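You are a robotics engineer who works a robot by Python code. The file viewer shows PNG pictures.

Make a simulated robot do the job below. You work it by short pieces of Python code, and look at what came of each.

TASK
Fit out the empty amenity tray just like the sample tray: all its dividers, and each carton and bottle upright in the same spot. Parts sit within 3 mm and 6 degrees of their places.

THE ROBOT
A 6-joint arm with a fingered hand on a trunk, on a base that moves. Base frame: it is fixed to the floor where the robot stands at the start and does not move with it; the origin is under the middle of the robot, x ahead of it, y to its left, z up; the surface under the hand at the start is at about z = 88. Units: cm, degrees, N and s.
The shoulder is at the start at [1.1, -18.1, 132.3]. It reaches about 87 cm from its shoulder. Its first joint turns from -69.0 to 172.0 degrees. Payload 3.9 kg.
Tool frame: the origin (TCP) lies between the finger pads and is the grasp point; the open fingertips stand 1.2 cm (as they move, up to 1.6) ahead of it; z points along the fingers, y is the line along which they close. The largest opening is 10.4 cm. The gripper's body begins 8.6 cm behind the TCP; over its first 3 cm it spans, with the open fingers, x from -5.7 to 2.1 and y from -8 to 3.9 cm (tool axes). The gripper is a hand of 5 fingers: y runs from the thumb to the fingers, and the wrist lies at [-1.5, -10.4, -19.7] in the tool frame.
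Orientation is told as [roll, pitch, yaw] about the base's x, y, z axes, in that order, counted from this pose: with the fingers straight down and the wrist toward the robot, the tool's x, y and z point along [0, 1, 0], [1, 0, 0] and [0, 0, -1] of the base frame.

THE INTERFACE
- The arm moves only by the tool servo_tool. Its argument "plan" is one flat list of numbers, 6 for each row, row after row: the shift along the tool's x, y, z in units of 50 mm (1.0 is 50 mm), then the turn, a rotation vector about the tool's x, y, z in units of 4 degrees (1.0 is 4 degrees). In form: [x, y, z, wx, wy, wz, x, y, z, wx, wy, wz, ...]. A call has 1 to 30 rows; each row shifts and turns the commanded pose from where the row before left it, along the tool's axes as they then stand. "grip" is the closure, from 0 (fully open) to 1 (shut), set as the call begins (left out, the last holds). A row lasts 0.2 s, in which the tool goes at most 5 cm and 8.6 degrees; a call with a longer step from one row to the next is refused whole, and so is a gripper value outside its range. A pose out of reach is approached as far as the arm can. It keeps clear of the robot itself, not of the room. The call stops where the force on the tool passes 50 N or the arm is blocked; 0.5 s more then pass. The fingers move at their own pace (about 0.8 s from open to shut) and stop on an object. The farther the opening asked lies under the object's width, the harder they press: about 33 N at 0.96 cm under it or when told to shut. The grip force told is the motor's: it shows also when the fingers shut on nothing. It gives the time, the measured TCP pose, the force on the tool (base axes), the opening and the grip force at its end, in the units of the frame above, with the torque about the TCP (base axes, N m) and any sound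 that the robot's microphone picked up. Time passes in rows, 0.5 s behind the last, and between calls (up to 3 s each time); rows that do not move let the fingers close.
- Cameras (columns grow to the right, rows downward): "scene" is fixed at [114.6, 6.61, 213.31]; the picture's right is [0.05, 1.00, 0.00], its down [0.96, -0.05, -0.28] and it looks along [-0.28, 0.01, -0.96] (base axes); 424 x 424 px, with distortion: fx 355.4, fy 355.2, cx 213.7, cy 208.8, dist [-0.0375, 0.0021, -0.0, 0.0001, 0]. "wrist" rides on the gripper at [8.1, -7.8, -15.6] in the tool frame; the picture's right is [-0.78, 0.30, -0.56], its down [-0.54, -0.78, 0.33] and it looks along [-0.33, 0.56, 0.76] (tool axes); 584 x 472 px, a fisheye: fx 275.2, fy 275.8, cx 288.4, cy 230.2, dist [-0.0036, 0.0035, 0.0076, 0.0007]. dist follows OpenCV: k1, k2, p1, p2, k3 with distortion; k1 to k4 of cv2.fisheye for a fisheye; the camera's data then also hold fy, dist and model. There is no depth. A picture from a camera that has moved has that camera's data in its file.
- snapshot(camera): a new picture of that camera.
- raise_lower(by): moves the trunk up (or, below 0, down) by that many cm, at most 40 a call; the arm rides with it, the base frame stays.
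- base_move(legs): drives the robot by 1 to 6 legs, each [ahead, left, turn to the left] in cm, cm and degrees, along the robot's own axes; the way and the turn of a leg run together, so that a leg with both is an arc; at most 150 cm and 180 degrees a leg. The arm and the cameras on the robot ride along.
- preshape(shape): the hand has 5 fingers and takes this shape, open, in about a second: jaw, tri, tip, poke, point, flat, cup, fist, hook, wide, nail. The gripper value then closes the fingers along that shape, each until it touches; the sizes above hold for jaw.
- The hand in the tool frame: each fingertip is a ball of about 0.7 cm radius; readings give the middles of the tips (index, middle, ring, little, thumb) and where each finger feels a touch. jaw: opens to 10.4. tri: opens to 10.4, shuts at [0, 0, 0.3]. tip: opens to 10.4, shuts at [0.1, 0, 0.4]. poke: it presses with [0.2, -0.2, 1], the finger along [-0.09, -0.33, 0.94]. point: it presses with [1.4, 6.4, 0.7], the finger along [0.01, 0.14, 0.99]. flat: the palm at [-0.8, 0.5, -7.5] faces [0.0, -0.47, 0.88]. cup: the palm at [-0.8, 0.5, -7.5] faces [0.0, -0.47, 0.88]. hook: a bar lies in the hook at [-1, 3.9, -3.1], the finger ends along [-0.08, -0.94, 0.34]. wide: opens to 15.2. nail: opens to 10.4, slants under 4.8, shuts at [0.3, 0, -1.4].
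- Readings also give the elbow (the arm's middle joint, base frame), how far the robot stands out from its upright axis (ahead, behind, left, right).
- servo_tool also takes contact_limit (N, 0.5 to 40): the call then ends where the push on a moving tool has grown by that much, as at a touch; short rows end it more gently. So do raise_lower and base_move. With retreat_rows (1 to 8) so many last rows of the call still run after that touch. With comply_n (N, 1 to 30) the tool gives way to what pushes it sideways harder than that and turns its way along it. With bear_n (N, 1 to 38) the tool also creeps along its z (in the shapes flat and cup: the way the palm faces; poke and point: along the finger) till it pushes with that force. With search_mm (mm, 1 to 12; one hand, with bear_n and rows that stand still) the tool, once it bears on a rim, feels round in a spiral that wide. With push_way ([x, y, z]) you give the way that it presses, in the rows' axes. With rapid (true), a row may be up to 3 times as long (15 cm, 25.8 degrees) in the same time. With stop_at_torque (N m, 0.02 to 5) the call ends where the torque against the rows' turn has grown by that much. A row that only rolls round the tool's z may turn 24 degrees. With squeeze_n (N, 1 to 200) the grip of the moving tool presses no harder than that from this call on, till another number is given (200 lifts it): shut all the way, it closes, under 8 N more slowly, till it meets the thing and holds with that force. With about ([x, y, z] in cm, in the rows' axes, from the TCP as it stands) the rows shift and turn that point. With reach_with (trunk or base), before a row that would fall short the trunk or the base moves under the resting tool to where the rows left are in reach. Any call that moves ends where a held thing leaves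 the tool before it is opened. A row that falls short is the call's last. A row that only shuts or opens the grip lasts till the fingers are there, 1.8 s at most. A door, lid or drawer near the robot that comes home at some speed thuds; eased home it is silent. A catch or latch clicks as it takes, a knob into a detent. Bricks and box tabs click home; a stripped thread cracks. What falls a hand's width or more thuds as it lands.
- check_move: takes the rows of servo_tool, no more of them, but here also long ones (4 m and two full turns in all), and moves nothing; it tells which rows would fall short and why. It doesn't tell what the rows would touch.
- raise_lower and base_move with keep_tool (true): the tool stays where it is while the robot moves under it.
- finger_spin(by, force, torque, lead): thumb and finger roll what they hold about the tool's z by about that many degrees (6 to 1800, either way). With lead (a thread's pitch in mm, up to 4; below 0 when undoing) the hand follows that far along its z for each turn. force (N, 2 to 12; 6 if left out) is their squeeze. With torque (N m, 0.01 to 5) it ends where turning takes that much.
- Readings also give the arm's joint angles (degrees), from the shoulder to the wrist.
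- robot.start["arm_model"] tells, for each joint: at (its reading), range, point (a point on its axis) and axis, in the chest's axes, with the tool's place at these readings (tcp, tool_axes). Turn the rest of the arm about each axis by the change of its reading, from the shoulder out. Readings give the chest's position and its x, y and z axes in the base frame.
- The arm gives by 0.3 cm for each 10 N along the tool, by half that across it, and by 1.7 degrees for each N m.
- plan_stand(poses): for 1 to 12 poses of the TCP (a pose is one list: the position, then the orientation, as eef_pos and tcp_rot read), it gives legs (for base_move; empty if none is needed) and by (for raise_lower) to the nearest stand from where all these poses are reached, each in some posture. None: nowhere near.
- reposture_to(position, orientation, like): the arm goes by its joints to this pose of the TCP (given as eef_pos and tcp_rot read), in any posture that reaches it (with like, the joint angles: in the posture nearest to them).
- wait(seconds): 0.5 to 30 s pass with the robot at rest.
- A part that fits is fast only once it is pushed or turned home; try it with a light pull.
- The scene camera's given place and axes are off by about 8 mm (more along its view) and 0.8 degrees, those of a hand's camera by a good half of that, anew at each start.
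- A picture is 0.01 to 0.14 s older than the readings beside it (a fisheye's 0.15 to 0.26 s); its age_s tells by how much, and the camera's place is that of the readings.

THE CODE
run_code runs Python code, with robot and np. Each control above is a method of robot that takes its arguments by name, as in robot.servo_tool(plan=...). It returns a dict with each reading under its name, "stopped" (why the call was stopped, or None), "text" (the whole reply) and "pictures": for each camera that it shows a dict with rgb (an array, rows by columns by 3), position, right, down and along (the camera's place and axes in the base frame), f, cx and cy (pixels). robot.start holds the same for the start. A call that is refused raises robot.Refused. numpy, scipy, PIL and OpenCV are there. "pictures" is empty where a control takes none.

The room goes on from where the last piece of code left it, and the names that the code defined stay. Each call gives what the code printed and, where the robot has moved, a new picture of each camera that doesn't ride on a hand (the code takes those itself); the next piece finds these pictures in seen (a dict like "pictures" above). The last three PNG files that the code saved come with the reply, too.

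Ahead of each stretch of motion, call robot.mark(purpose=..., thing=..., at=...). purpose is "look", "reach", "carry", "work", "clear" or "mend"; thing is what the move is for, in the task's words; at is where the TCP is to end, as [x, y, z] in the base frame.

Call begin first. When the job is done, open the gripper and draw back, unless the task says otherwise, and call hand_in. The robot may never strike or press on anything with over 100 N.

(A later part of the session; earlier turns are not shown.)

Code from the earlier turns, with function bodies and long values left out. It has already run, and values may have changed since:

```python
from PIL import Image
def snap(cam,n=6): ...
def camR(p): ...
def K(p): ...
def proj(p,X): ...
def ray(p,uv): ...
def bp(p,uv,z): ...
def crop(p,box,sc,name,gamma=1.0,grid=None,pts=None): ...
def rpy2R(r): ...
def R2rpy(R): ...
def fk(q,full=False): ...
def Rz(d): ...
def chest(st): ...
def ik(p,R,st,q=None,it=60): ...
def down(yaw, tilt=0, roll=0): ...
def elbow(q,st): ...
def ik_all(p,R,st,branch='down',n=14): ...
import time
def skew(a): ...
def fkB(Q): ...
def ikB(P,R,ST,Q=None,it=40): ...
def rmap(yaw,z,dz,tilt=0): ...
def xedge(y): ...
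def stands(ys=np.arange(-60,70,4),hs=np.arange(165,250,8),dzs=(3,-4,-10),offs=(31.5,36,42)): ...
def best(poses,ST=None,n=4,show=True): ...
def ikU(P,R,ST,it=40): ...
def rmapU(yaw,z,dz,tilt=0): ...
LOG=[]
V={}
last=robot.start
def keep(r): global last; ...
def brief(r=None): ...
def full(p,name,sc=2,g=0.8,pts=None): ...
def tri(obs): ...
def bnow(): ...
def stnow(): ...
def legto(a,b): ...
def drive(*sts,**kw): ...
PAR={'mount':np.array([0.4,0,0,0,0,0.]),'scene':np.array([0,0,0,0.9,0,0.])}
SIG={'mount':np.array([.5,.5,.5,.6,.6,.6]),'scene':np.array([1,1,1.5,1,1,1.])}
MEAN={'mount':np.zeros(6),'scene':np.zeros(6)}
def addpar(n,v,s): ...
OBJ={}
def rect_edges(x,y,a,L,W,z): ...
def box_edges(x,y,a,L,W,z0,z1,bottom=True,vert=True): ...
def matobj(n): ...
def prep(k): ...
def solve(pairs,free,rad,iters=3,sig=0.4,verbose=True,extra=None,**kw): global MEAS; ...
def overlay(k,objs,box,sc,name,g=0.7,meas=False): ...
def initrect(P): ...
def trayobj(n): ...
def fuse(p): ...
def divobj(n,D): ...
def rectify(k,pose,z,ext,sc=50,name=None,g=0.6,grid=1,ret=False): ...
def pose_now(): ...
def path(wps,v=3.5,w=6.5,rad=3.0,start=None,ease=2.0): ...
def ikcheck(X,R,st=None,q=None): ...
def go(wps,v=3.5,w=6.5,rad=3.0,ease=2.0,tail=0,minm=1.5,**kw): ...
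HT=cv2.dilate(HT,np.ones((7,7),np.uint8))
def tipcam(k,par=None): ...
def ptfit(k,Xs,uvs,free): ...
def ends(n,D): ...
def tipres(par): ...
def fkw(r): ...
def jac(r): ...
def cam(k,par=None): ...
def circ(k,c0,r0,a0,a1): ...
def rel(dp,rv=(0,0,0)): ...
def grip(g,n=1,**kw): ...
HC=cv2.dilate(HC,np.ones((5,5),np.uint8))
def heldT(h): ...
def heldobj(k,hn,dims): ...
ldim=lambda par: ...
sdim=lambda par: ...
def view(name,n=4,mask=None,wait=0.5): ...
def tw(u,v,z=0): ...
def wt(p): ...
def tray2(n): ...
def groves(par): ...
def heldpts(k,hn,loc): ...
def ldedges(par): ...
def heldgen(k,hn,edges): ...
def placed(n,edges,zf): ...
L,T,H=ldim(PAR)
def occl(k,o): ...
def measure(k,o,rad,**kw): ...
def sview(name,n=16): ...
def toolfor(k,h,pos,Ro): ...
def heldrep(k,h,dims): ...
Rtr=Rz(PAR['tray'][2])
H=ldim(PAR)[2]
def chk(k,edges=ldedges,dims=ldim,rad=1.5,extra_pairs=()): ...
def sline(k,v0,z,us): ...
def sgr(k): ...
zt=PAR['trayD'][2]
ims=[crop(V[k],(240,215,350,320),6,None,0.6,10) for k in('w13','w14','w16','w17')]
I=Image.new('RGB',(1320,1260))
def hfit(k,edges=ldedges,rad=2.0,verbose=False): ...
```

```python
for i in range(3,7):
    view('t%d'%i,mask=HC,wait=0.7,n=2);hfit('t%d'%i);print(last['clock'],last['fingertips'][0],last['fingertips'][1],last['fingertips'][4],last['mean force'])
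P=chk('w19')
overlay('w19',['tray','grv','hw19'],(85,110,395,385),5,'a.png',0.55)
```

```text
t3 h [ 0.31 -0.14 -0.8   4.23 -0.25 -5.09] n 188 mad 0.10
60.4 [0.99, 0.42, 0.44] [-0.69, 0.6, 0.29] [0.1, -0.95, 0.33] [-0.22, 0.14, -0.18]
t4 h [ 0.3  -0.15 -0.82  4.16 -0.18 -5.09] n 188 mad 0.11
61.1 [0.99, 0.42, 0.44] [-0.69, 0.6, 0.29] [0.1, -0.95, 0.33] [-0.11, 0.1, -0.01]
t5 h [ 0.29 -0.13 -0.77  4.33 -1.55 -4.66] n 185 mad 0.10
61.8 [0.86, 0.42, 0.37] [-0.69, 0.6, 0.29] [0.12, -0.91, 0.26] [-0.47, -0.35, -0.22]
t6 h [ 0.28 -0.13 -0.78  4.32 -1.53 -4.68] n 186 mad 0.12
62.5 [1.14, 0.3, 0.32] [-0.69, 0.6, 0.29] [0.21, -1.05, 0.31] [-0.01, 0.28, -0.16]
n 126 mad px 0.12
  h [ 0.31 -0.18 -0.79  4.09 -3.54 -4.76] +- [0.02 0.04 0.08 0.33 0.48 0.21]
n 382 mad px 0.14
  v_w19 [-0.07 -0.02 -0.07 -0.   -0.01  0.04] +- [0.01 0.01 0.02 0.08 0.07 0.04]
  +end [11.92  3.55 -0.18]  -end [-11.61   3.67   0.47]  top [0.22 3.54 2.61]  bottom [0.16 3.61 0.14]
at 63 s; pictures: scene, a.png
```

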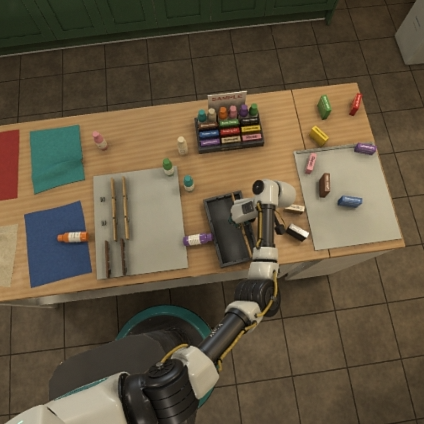

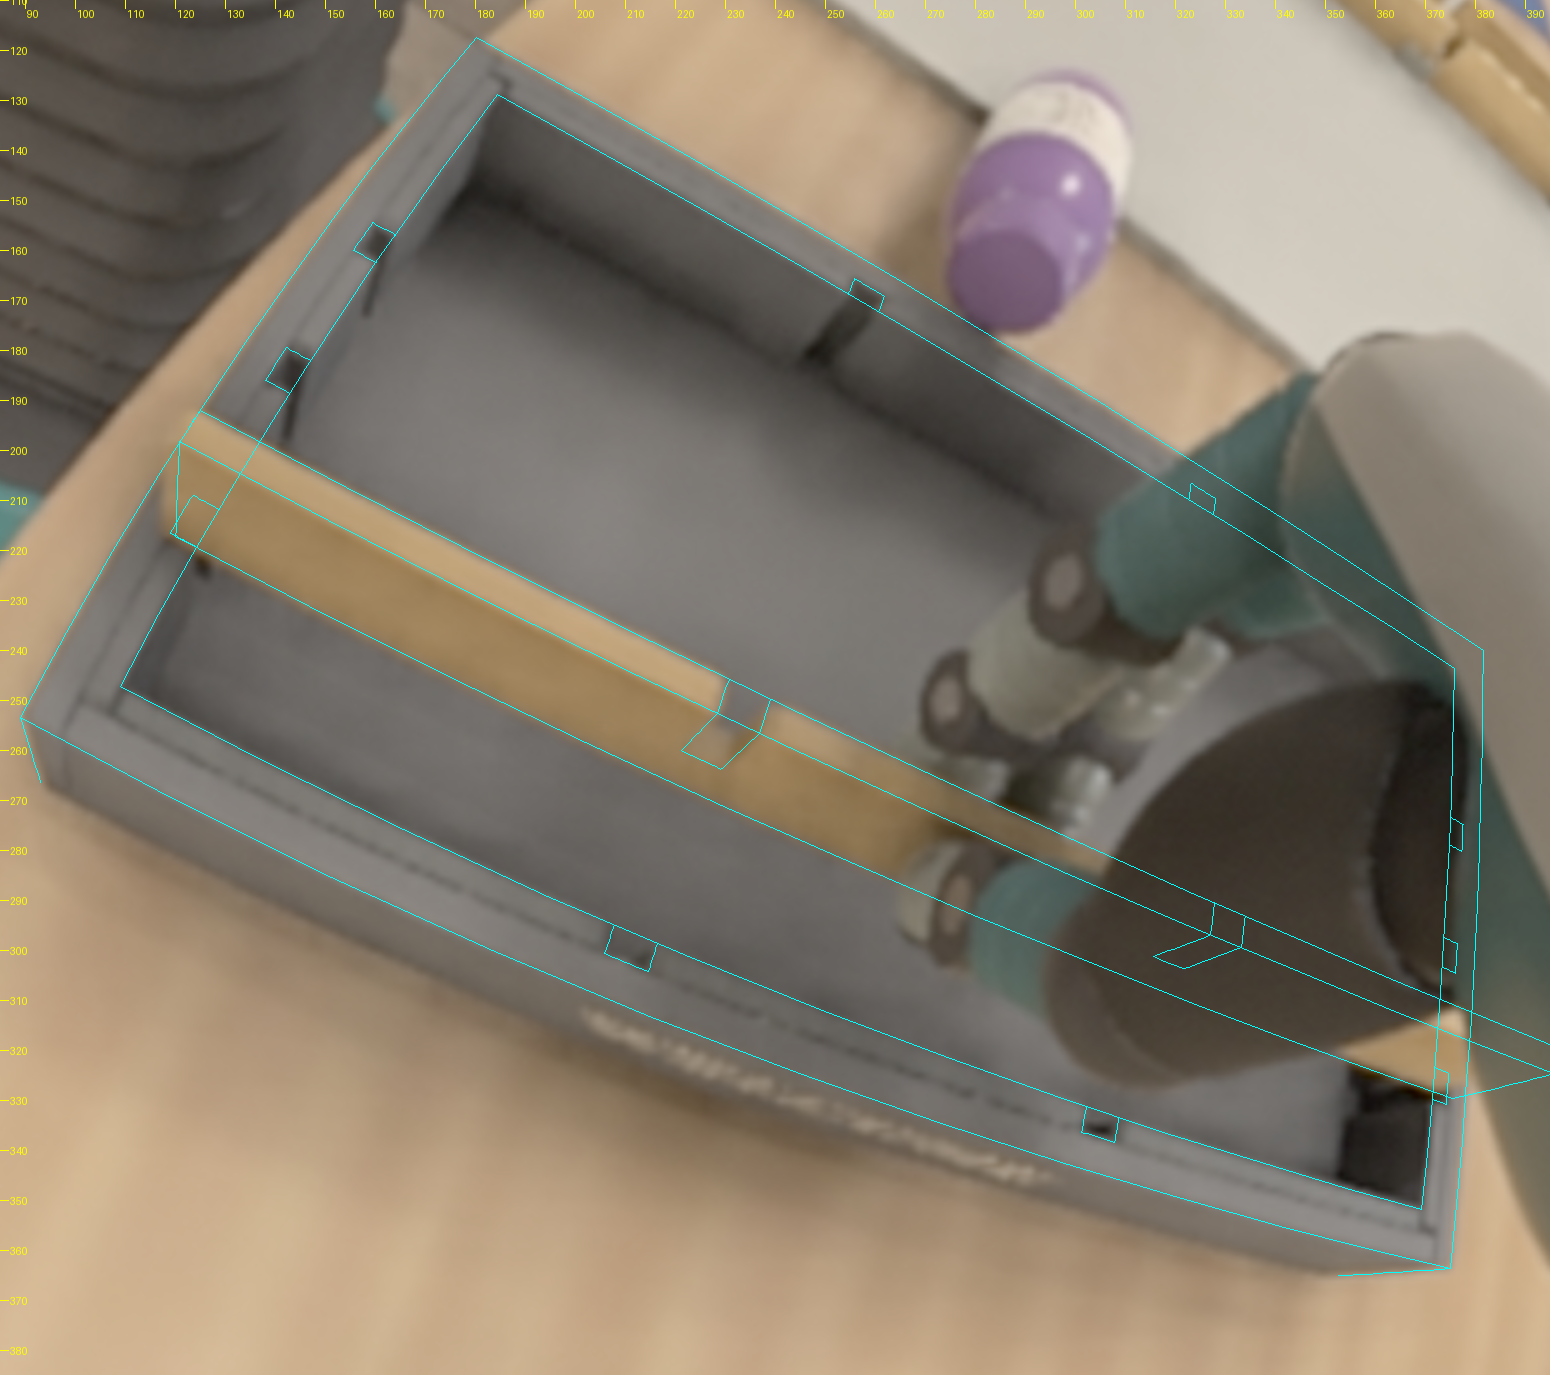

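```python
def hfit(k,edges=ldedges,starts=((0,0,0),(0.25,0,0),(-0.25,0,0),(0,0,1.5),(0,0,-1.5),(0,0,3),(0,0,-3)),quiet=False):
    OBJ['h'+k]=heldgen(k,'h',edges);h0=PAR['h'].copy();bs=[]
    for dx,dy,da in starts:
        PAR['h']=h0+[dx,dy,0,0,0,da];PAR['h'][4]=np.clip(PAR['h'][4],MEAN['h'][4]-2,MEAN['h'][4]+2)
        solve([(k,'h'+k)],['h'],3,iters=2,step=3,endm=1.5,verbose=False);res=solve([(k,'h'+k)],['h'],1.2,iters=2,step=2,endm=1.5,verbose=False);r=res[k,'h'+k];m=MEAS[k,'h'+k]
        bs.append(((np.exp(-(r/0.4)**2)*np.minimum(m[:,6],12)).sum(),PAR['h'].copy(),len(r),np.median(np.abs(r))))
    b=max(bs,key=lambda b:b[0]);PAR['h']=b[1]
    if not quiet: print(k,'h',PAR['h'],'n',b[2],'mad %.2f'%b[3],[int(x[0]) for x in bs])
    return PAR['h'].copy()
MEAN['h'][:]=[0.2,-0.15,-0.75,3,-1,-4];SIG['h'][:]=[.5,.2,.15,4,1.2,6]
t=time.time();hfit('w19');print(time.time()-t);P=heldrep('w19',PAR['h'],ldim(PAR))
def duo(k,objs,b1,b2,name,sc=12,g=0.55):
    a=overlay(k,objs,b1,sc,None,g);b=overlay(k,objs,b2,sc,None,g);I=Image.new('RGB',(a.width+b.width,max(a.height,b.height)));I.paste(a,(0,0));I.paste(b,(a.width,0));I.save(name)
duo('w19',['tray','grv','hw19'],(100,175,160,240),(335,295,395,360),'a.png')
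```

```text
w19 h [ 0.35 -0.17 -0.77  4.1  -1.64 -5.82] n 275 mad 0.10 [2624, 2624, 2625, 2630, 2625, 435, 430]
3.9390017986297607
  +end [12.04  3.75  0.19]  -end [-11.5    3.43   0.07]  top [0.26 3.53 2.6 ]  bottom [0.27 3.59 0.13]
at 63 s; pictures: a.png
```

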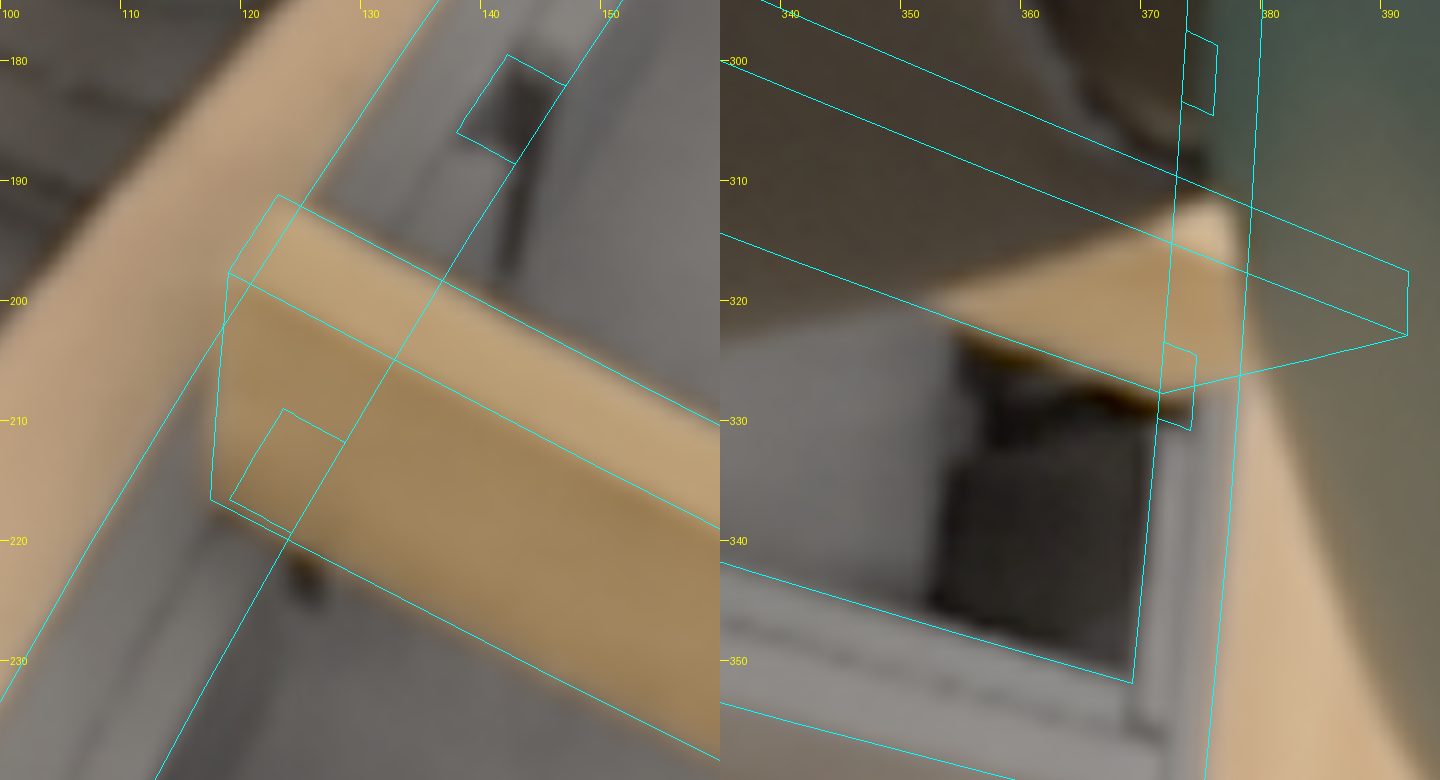

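```python
h=PAR['h'].copy();h[3]=3.5
a=toolfor('w19',h,tw(0,3.57,zt+H+0.2),Rtr);b=toolfor('w19',h,tw(0,3.57,zt+H-0.9),Rtr)
go([a,b],v=0.25,w=0.8,ease=0.5,rad=0.05,contact_limit=4)
def chk(k,edges=ldedges,dims=ldim,extra_pairs=(),wait=0.5,**kw):
    view(k,mask=HC,wait=wait);hfit(k,edges,**kw);V[k]['occ']=occl(k,'h'+k)
    SIG['v_'+k][:]=[.3,.3,.3,.1,.1,.5]
    res=solve([(k,'tray')]+[(k,o) for o in extra_pairs],['v_'+k],2,iters=3,step=3,endm=1.5,verbose=False);r=res[k,'tray'];print('  view',PAR['v_'+k],len(r),'mad %.2f'%np.median(np.abs(r)),'F',last.get('mean force'));return heldrep(k,PAR['h'],dims(PAR))
P=chk('w20')
duo('w20',['tray','grv','hw20'],(100,175,160,240),(335,295,395,360),'a.png')
```

```text
t 64.7 pos [83.18, 17.08, 92.22] rot [2.1, -3.3, -84.4] F [2.4, 0.0, 0.1] M [-0.03, -0.02, 0.08] gap 0.0 gf 19.7 q [26.0, 49.0, 0.0, 55.6, 82.0, -101.8, -98.5] base [134.18, -20.65, -162.8]  
   rows 7 margin 13 off [ 0.2   0.14 -0.13] [ 0.14 -0.28  0.03]
w20 h [ 0.29 -0.11 -0.76  4.44 -2.99 -5.91] n 272 mad 0.07 [2509, 2389, 2511, 473, 2510, 552, 397]
  view [-0.18 -0.08  0.07 -0.03 -0.02  0.01] 405 mad 0.14 F [3.04, -0.52, 0.42]
  +end [11.76  3.63 -1.12]  -end [-11.77   3.55  -0.69]  top [0.04 3.54 1.56]  bottom [-0.01  3.59 -0.9 ]
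at 65 s; pictures: scene, a.png
```

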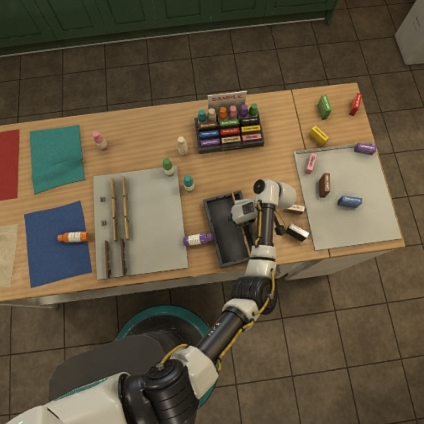

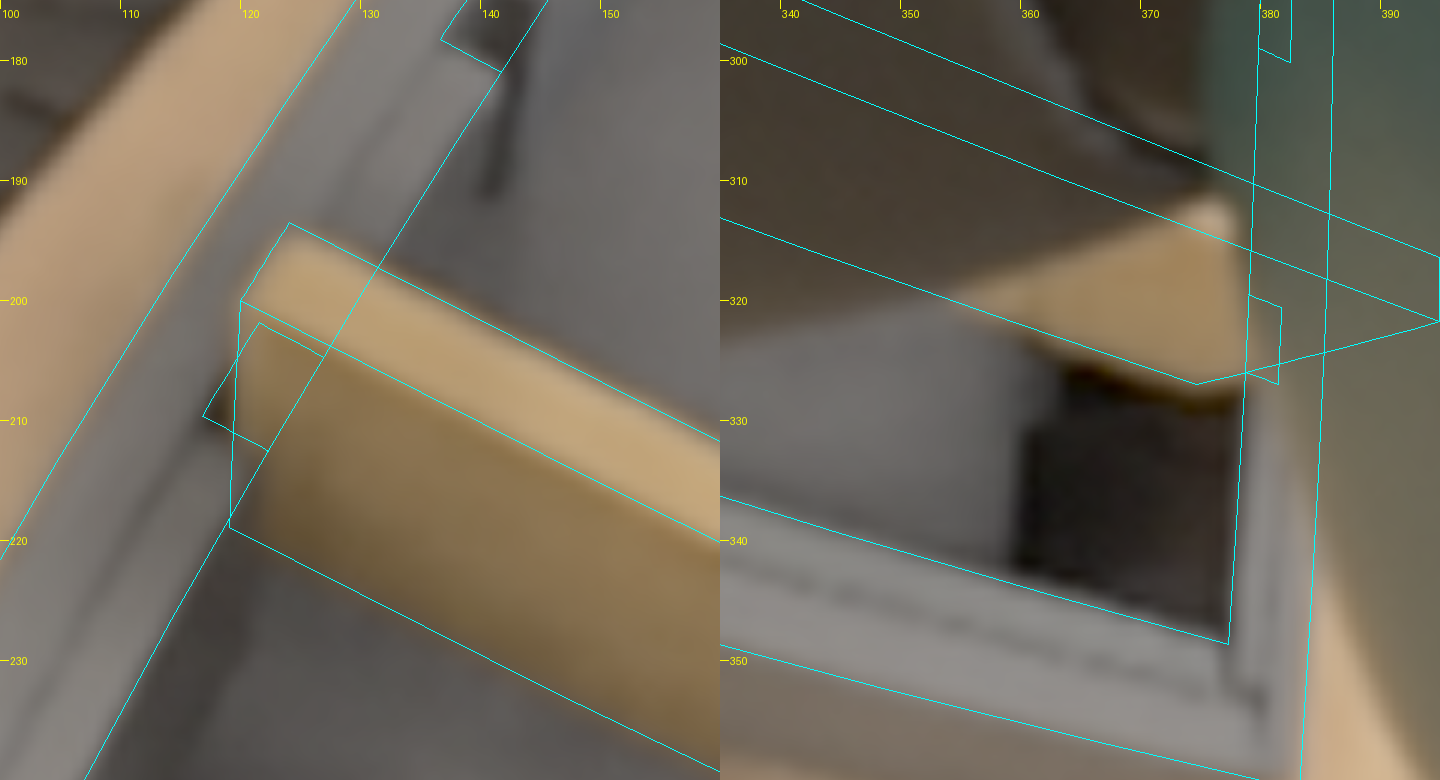

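```python
robot.mark(purpose='work',thing='long divider',at=tw(0,3.55,90.7).tolist())
h=PAR['h'].copy();h[3]=4;h[4]=-2.5
a=toolfor('w20',h,tw(0.1,3.56,zt+H-1.3),Rtr);b=toolfor('w20',h,tw(0.1,3.56,zt+H-2.9),Rtr)
go([a,b],v=0.3,w=0.8,ease=0.5,rad=0.1,contact_limit=8)
P=chk('w21',starts=((0,0,0),));print(last['text'])
overlay('w21',['tray','grv','hw21'],(85,110,395,385),5,'a.png',0.55)
```

```text
t 67.7 pos [83.09, 17.01, 90.79] rot [2.5, -3.7, -84.8] F [2.5, -0.4, 1.1] M [-0.01, 0.02, 0.02] gap 0.0 gf 19.6 q [28.9, 46.9, 0.0, 49.7, 78.5, -101.8, -101.9] base [134.18, -20.65, -162.8] STOP stopped in row 8: the force on the tool changed by as much as was asked; the commanded pose now lies on the row's line, as far along as the tool got
   rows 8 margin 13 off [-0.16 -0.07  0.57] [ 0.11  0.2  -0.3 ]
w21 h [ 0.27 -0.13 -0.8   2.05 -2.66 -5.84] n 253 mad 0.15 [2128]
  view [-0.11 -0.    0.   -0.03 -0.02  0.  ] 401 mad 0.16 F [1.13, -0.11, 2.25]
  +end [11.73  3.49 -2.47]  -end [-11.8    3.65  -2.32]  top [-0.02  3.64  0.07]  bottom [-0.04  3.57 -2.4 ]
clock: 68.2
eef_pos: [83.12, 16.98, 90.78]
tcp_rot: [2.6, -3.6, -84.8]
contact_force: [0.5, 0.5, 2.6]
mean force: [1.13, -0.11, 2.25]
moment: [0.04, -0.02, 0.01]
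finger_gap: 0.0
grasp_force: 20.6
shape: tri
fingertips: [[0.77, 0.33, 0.35], [-0.88, 0.56, 0.39], [-2.46, -0.51, -6.6], [-3.71, -0.52, -7.01], [-0.03, -0.89, 0.29]]
touch: [[0.76, -0.02, 0.44], [-0.83, 0.29, 0.28], -, -, [0.09, -0.42, 0.29]]
joint angles: [28.4, 47.1, 0.0, 50.4, 78.8, -101.6, -101.5]
elbow: [108.12, 15.85, 116.86]
trunk travel left (down, up): [-45.3, 0.4]
robot x, y, heading: [134.18, -20.64, -162.8]
stands out: [44.9, 31.7, 29.5, 68.5]
chest position: [136.91, -19.25, 135.05]
chest axes: [[-0.9568, -0.2907, -0.0004], [0.2907, -0.9568, 0.0039], [-0.0016, 0.0036, 1.0]]
at 68 s; pictures: scene, a.png
```

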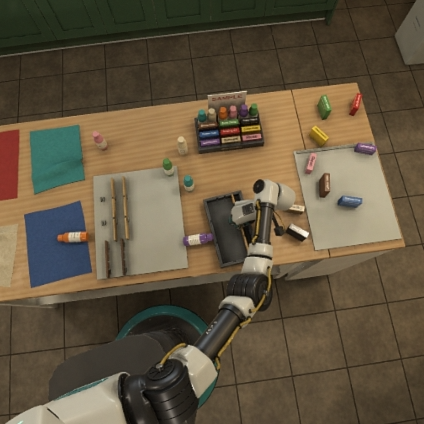

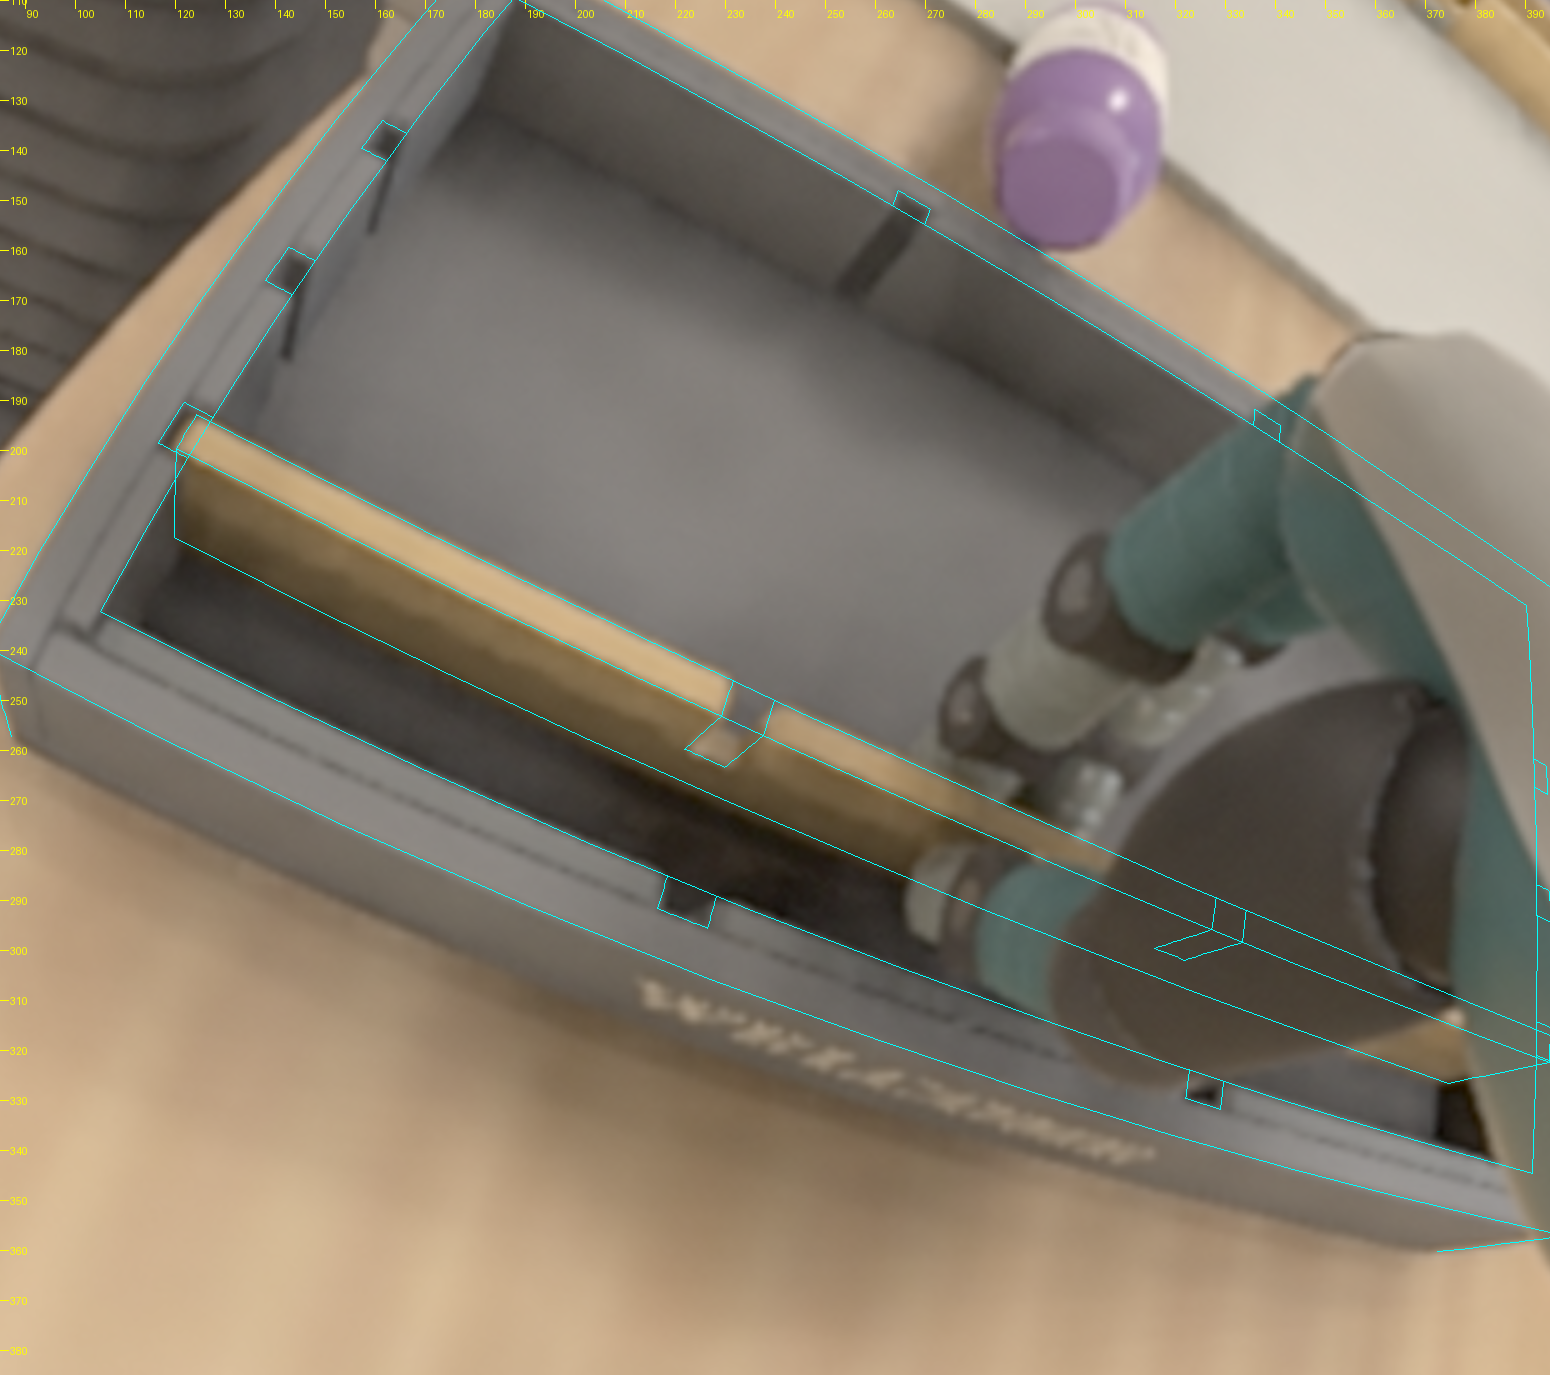

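```python
def release(g,shift=(0,0,0),n=2):
    rows=np.zeros((n,6));rows[0,:3]=np.array(shift)/5
    r=keep(robot.servo_tool(plan=[float(x) for x in rows.ravel()],grip=g));brief();print('   touch',r.get('touch'));return r
p,R=pose_now()
robot.mark(purpose='clear',thing='long divider',at=(p+[0,0,4]).tolist())
release(0.885,(0,0.08,0))
p,R=pose_now()
go([(p+[0,0,3],R)],v=1.5,ease=1)
x,y,a=PAR['L2'];Rg=down(a-90-3)
robot.mark(purpose='reach',thing='long divider',at=[x,y,90.6])
go([(p+[-0.5,-3,6],R),([79,-10,98],Rg),([x,y+0.5,97.5],Rg),([x,y,93.8],Rg)],grip=0.75,v=3.8,rad=4)
view('w22',mask=HT);SIG['v_w22'][:]=[.3,.3,.3,.1,.1,.3]
res=solve([('w22',o) for o in ['L1','L2','S1','S2']],['v_w22'],2,iters=3,step=3,endm=1.5,verbose=2)
overlay('w22',['L1','L2','S1','S2'],(0,130,400,440),3,'a.png')
sview('s22',6);overlay('s22',['tray','grv'],(195,175,285,280),10,'b.png',0.6)
```

```text
t 69.7 pos [82.92, 16.8, 90.75] rot [2.6, -3.6, -84.8] F [1.5, -3.3, 2.1] M [0.1, 0.01, 0.0] gap 1.47 gf 0.1 q [28.3, 46.9, 0.0, 50.8, 78.9, -101.5, -101.2] base [134.18, -20.65, -162.8]  
   touch [None, None, None, None, [0.01, -3.03, -0.93]]
t 70.9 pos [83.02, 16.87, 93.64] rot [2.6, -3.6, -84.8] F [0.1, 0.4, 1.7] M [0.0, 0.03, 0.0] gap 1.27 gf 0.0 q [25.1, 50.5, 0.0, 58.6, 84.3, -102.4, -95.5] base [134.18, -20.64, -162.8]  
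   rows 4 margin 12 off [ 0.1   0.07 -0.11] [0. 0. 0.]
t 74.5 pos [74.6, -28.23, 93.8] rot [0.1, -0.3, -88.4] F [-0.5, 0.2, -0.6] M [0.0, -0.02, -0.02] gap 2.63 gf 0.1 q [45.5, -3.0, 0.0, 56.2, 33.2, -89.5, -69.4] base [134.18, -20.64, -162.8]  
   rows 16 margin 11 off [0.14 0.04 0.  ] [-0.3  -0.11  0.16]
n 746 mad px 0.24
  v_w22 [-0.04 -0.1  -0.06  0.11  0.17 -0.1 ] +- [0.01 0.01 0.02 0.08 0.07 0.03]
at 75 s; pictures: scene, a.png, b.png
```

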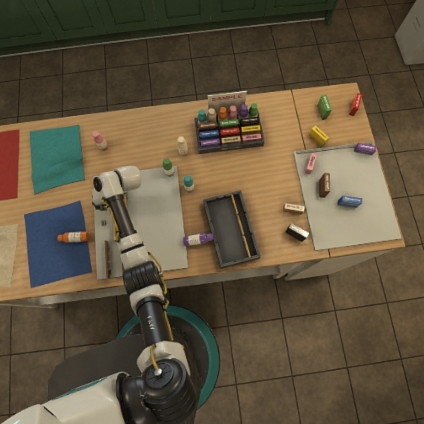

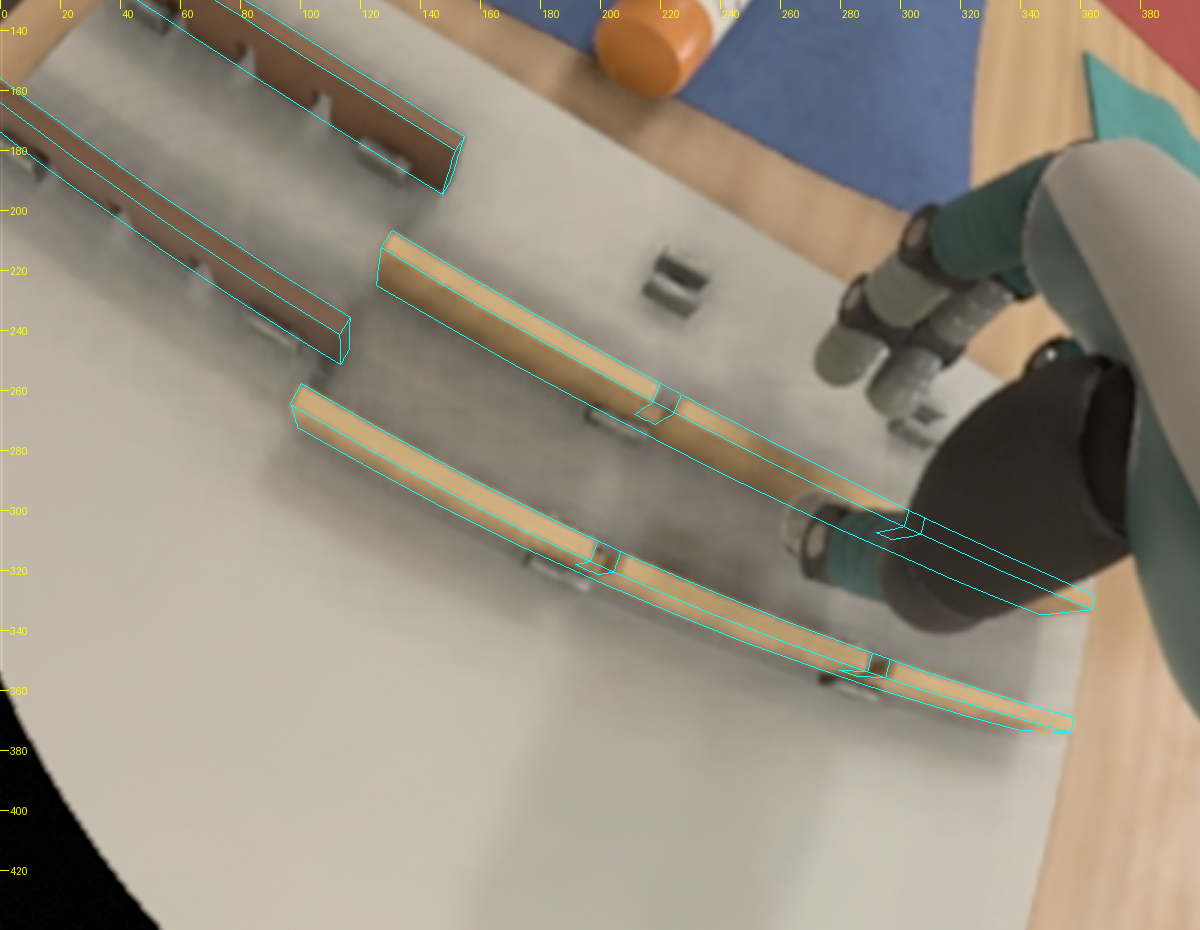

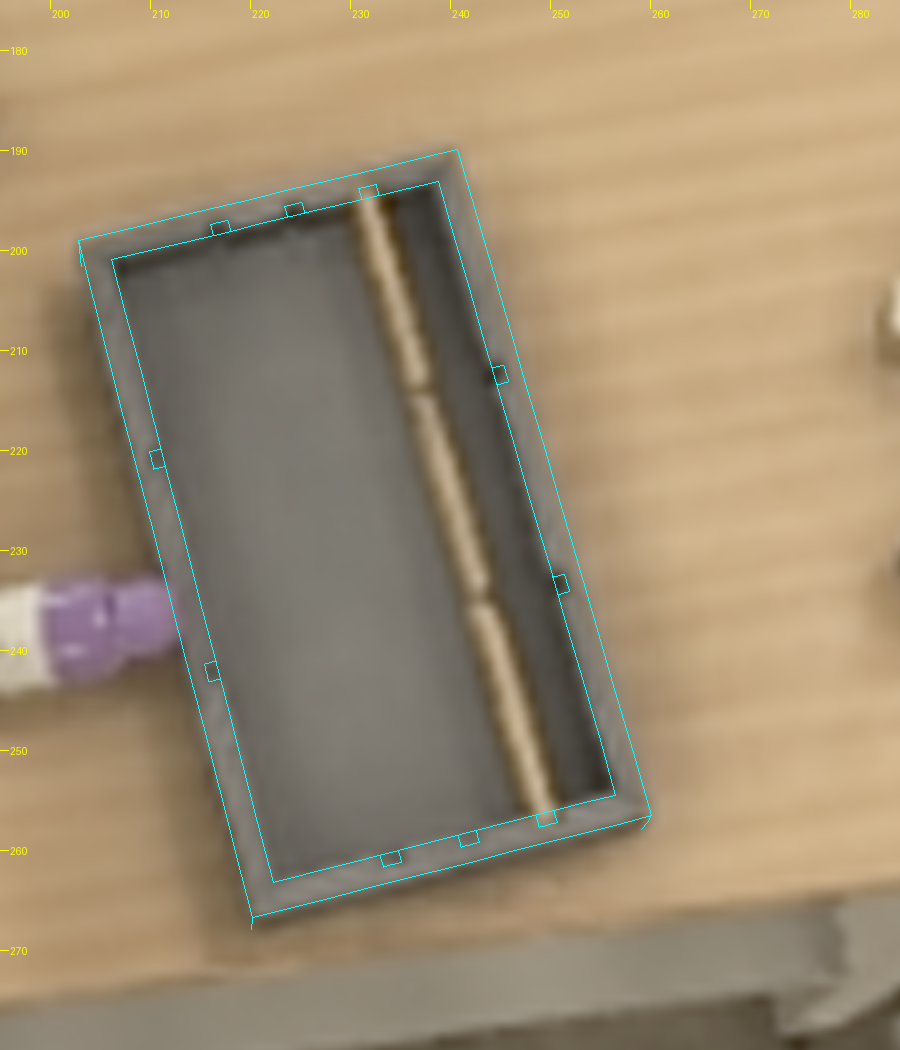

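```python
x,y,a=PAR['L2']
go([toolfor('w22',np.array([0,-0.05,-0.5,0,0,-3]),[x,y,PAR['LD'][3]],Rz(a))],v=1.5)
grip(1.0,squeeze_n=12)
p,R=pose_now();Rt=down(PAR['tray'][2]-90-4);tg=tw(0,0.78,94.5)
robot.mark(purpose='carry',thing='long divider',at=tw(0,0.78,91.0).tolist())
go([(p+[0,0,1.6],R)],v=0.7,ease=1)
go([(p+[0.5,0,6],R),([84.5,-12,97],down(-85)),(tg+[0,-2,2.3],Rt),(tg,Rt)],v=3.2,rad=5)
addpar('D1',[*tw(0,3.55)[:2],PAR['tray'][2]],[.1,.1,.3]);OBJ['D1']=placed('D1',ldedges,lambda par:par['trayD'][2]-0.03)
MEAN['h'][:]=[0,-0.15,-0.5,2,-0.5,-4];PAR['h']=MEAN['h'].copy()
P=chk('w23');print(last['fingertips'])
overlay('w23',['tray','grv','hw23','D1'],(85,110,395,385),5,'a.png',0.55)
```

```text
t 76.5 pos [74.44, -28.21, 91.01] rot [0.0, -0.3, -88.4] F [0.3, -0.4, 0.9] M [-0.01, 0.03, 0.0] gap 2.63 gf 0.1 q [46.4, -2.7, 0.0, 49.2, 33.6, -84.3, -73.0] base [134.18, -20.65, -162.8]  
   rows 5 margin 20 off [-0.06  0.01  0.21] [-0.19  0.16  0.06]
t 78.7 pos [74.54, -28.1, 90.8] rot [0.2, 0.1, -88.3] F [0.3, -2.2, -0.2] M [-0.02, 0.0, -0.03] gap 0.04 gf 12.0 q [46.2, -2.8, 0.0, 49.4, 33.3, -84.5, -72.8] base [134.18, -20.65, -162.8]  
   tips [[0.84, 0.51, 0.39], [-0.84, 0.7, 0.4], [-2.49, -0.63, -6.39], [-3.59, -0.67, -6.79], [0.02, -0.91, 0.27]] ['touch: [[0.85, 0.06, 0.35], [-0.77, 0.2, 0.37], -, -, [0.05, -0.46, 0.31]]']
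t 79.9 pos [74.51, -28.08, 92.44] rot [0.1, 0.2, -88.3] F [-0.3, 0.5, -0.5] M [0.01, -0.02, -0.01] gap 0.01 gf 11.7 q [45.9, -2.9, 0.0, 53.1, 33.0, -87.2, -71.0] base [134.18, -20.64, -162.8]  
   rows 4 margin 20 off [-0.03  0.02  0.04] [0.1 0.1 0. ]
t 84.6 pos [83.97, 14.37, 94.28] rot [0.2, -0.4, -83.0] F [-0.4, 0.1, -0.1] M [-0.01, 0.03, -0.01] gap 0.01 gf 11.7 q [15.4, 53.2, 0.0, 74.6, 88.3, -96.4, -88.3] base [134.18, -20.65, -162.8]  
   rows 18 margin 9 off [ 0.21 -0.06 -0.22] [-0.37 -0.25 -0.5 ]
w23 h [ 0.06 -0.14 -0.55  2.5  -1.82 -2.89] n 281 mad 0.08 [2865, 2865, 2864, 2865, 507, 2826, 403]
  view [-0.09 -0.06 -0.01 -0.05 -0.04 -0.01] 410 mad 0.13 F [-0.13, -0.1, 0.03]
  +end [11.85  0.55  0.55]  -end [-11.67   1.15   1.19]  top [0.16 0.76 3.33]  bottom [0.09 0.85 0.87]
[[0.91, 0.46, 0.42], [-0.98, 0.58, 0.27], [-2.45, -0.39, -6.48], [-3.7, -0.63, -7.08], [0.02, -0.91, 0.27]]
at 85 s; pictures: scene, a.png
```

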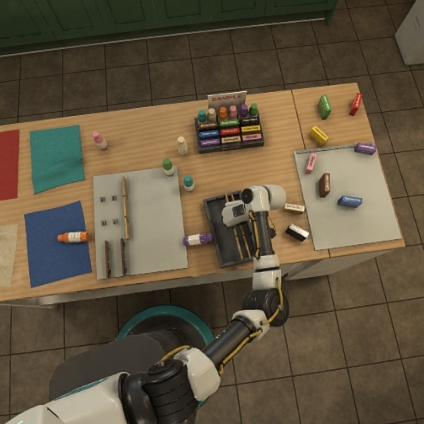

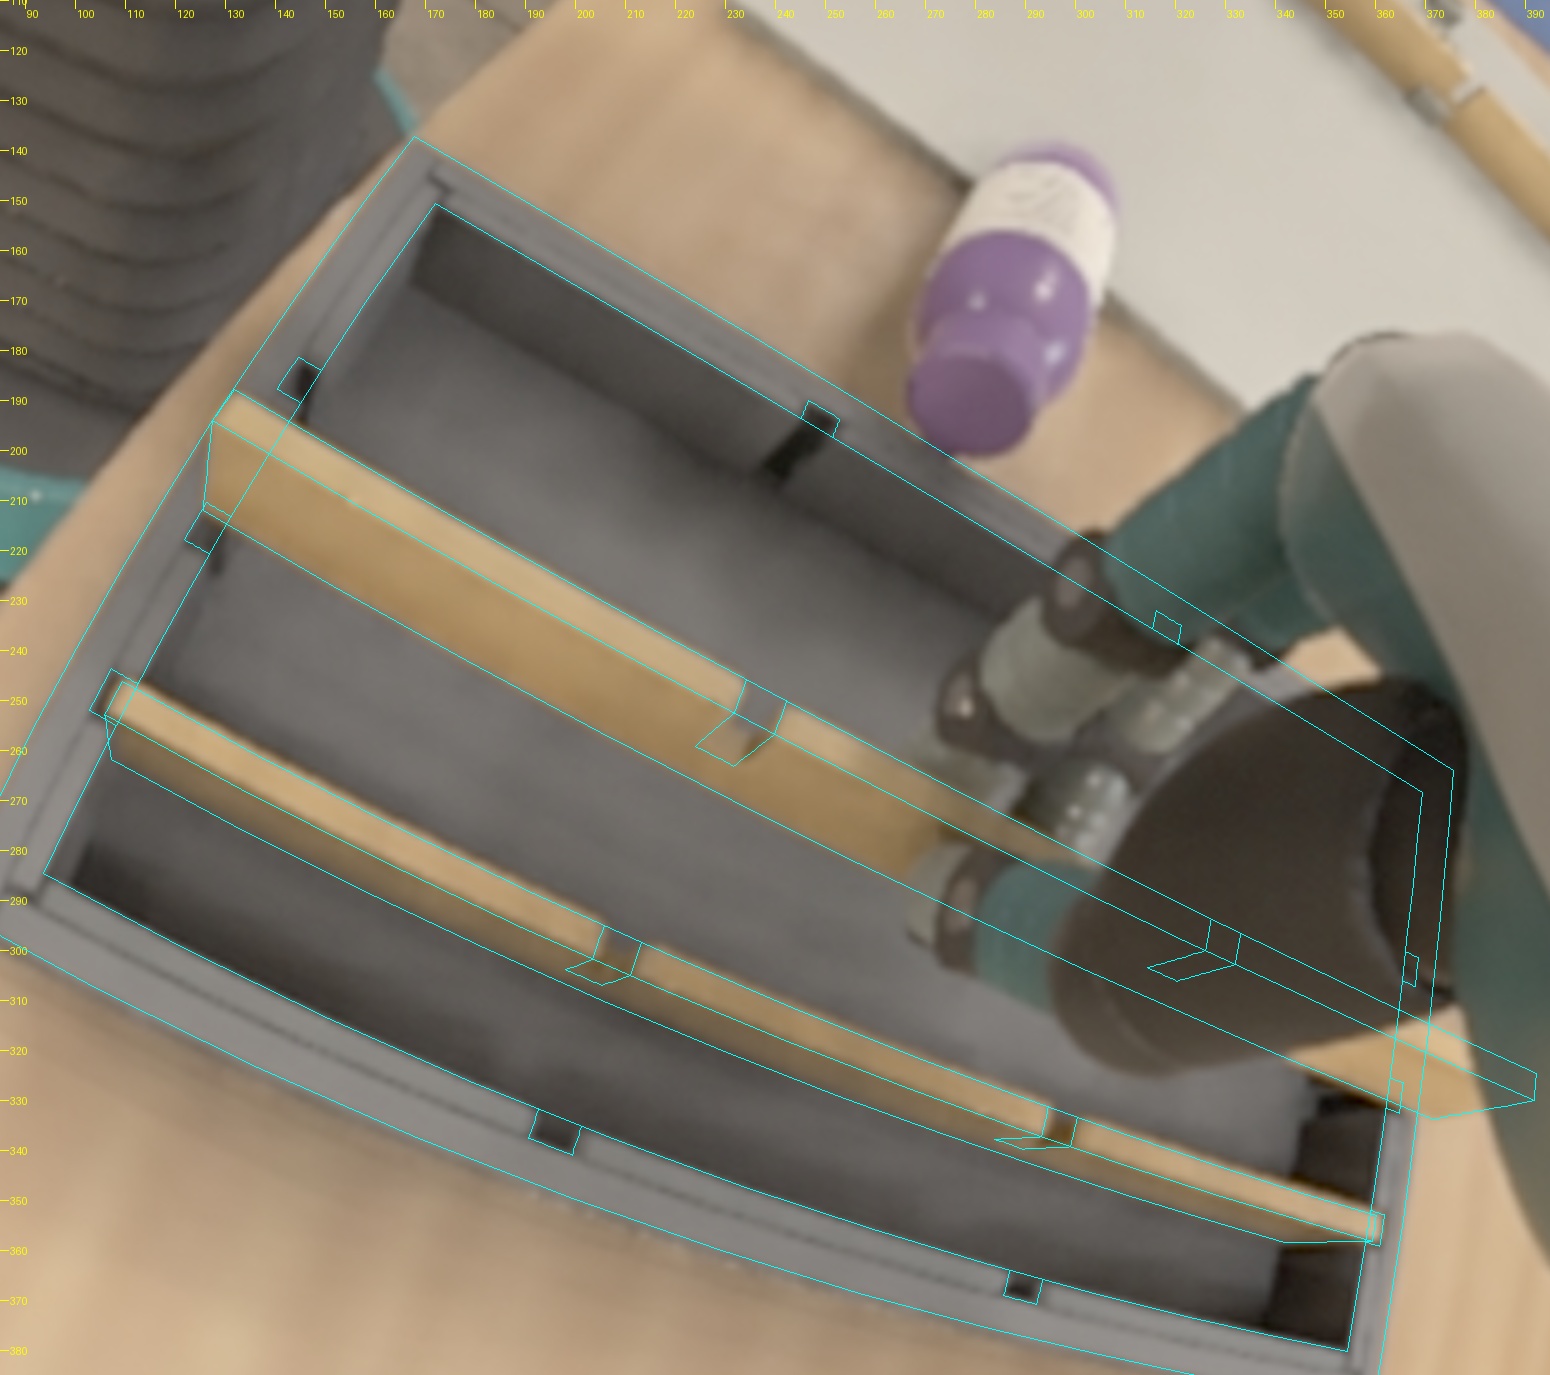

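```python
v0=0.78
go([toolfor('w23',PAR['h'],tw(0.02,v0,zt+H+0.35),Rtr)],v=0.5,w=1.2,ease=1)
P=chk('w24',starts=((0,0,0),(0,0,1),(0,0,-1)))
duo('w24',['tray','grv','hw24'],(100,175,160,240),(335,295,395,360),'a.png')
```

```text
t 86.2 pos [83.89, 14.36, 93.86] rot [1.7, -2.1, -81.6] F [-0.5, 0.6, -0.4] M [0.0, -0.02, 0.01] gap 0.01 gf 12.5 q [19.5, 50.8, 0.0, 69.2, 86.2, -100.6, -91.3] base [134.18, -20.65, -162.8]  
   rows 4 margin 14 off [0.04 0.03 0.08] [ 0.28  0.2  -0.18]
w24 h [ 0.05 -0.12 -0.54  3.19 -0.74 -3.44] n 281 mad 0.10 [2736, 2736, 2736]
  view [-0.13 -0.08 -0.06 -0.04 -0.06  0.08] 418 mad 0.14 F [-0.44, -0.51, -0.23]
  +end [11.8   0.93  0.6 ]  -end [-11.74   0.71   0.22]  top [-0.01  0.78  2.88]  bottom [0.03 0.82 0.41]
at 87 s; pictures: scene, a.png
```

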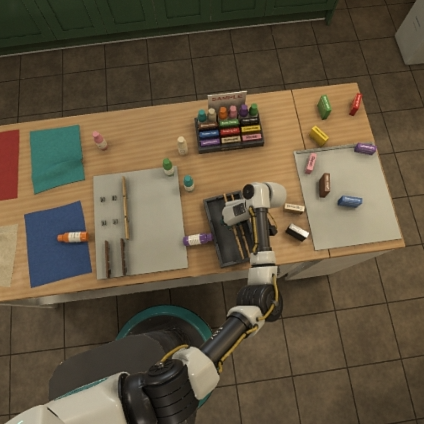

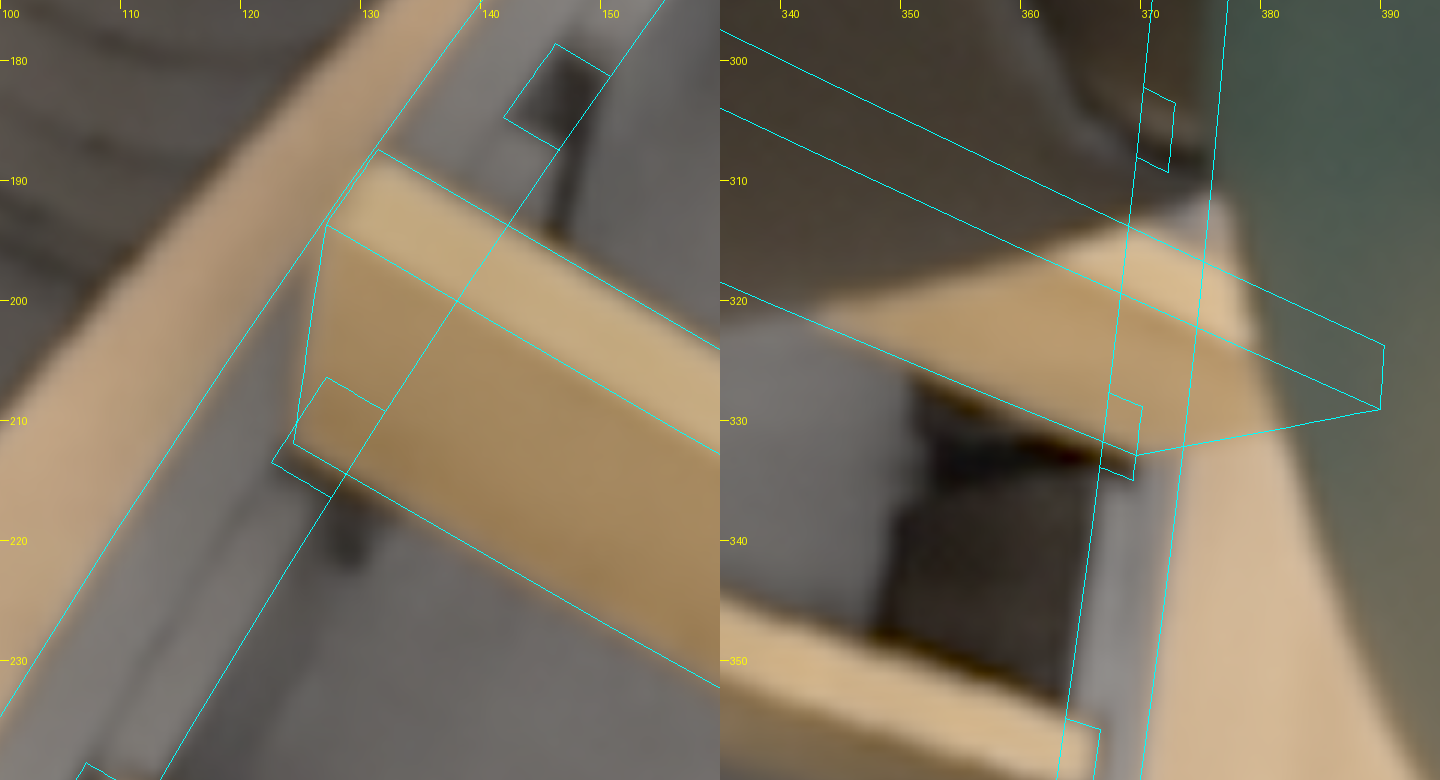

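```python
h=np.array([0.055,-0.13,-0.545,2.85,-1.25,-3.18])
robot.mark(purpose='work',thing='long divider',at=tw(0,v0,90.9).tolist())
a=toolfor('w24',h,tw(0.03,v0,zt+H+0.15),Rtr);b=toolfor('w24',h,tw(0.06,v0,zt+H-2.7),Rtr)
go([a,b],v=0.3,w=0.8,ease=0.5,rad=0.05,contact_limit=5)
P=chk('w25',starts=((0,0,0),(0,0,1.5),(0,0,-1.5)))
overlay('w25',['tray','grv','hw25','D1'],(85,110,395,385),4,'a.png',0.55)
```

```text
t 89.9 pos [83.9, 14.32, 91.11] rot [1.4, -2.9, -81.6] F [0.4, 0.6, 1.1] M [0.03, -0.04, -0.04] gap 0.01 gf 11.9 q [20.9, 47.8, 0.0, 63.5, 83.1, -99.7, -96.2] base [134.18, -20.65, -162.8] STOP stopped in row 12: the force on the tool changed by as much as was asked; the commanded pose now lies on the row's line, as far along as the tool got
   rows 12 margin 15 off [-0.03 -0.05  0.33] [-0.12 -0.15  0.19]
w25 h [ 0.1  -0.13 -0.57  2.93 -1.63 -2.66] n 275 mad 0.13 [2448, 2429, 608]
  view [-0.09 -0.09 -0.07 -0.01 -0.05  0.14] 446 mad 0.17 F [0.15, 0.3, 0.8]
  +end [11.85  0.69 -2.46]  -end [-11.68   0.78  -2.33]  top [0.1  0.74 0.07]  bottom [ 0.09  0.74 -2.39]
at 90 s; pictures: scene, a.png
```

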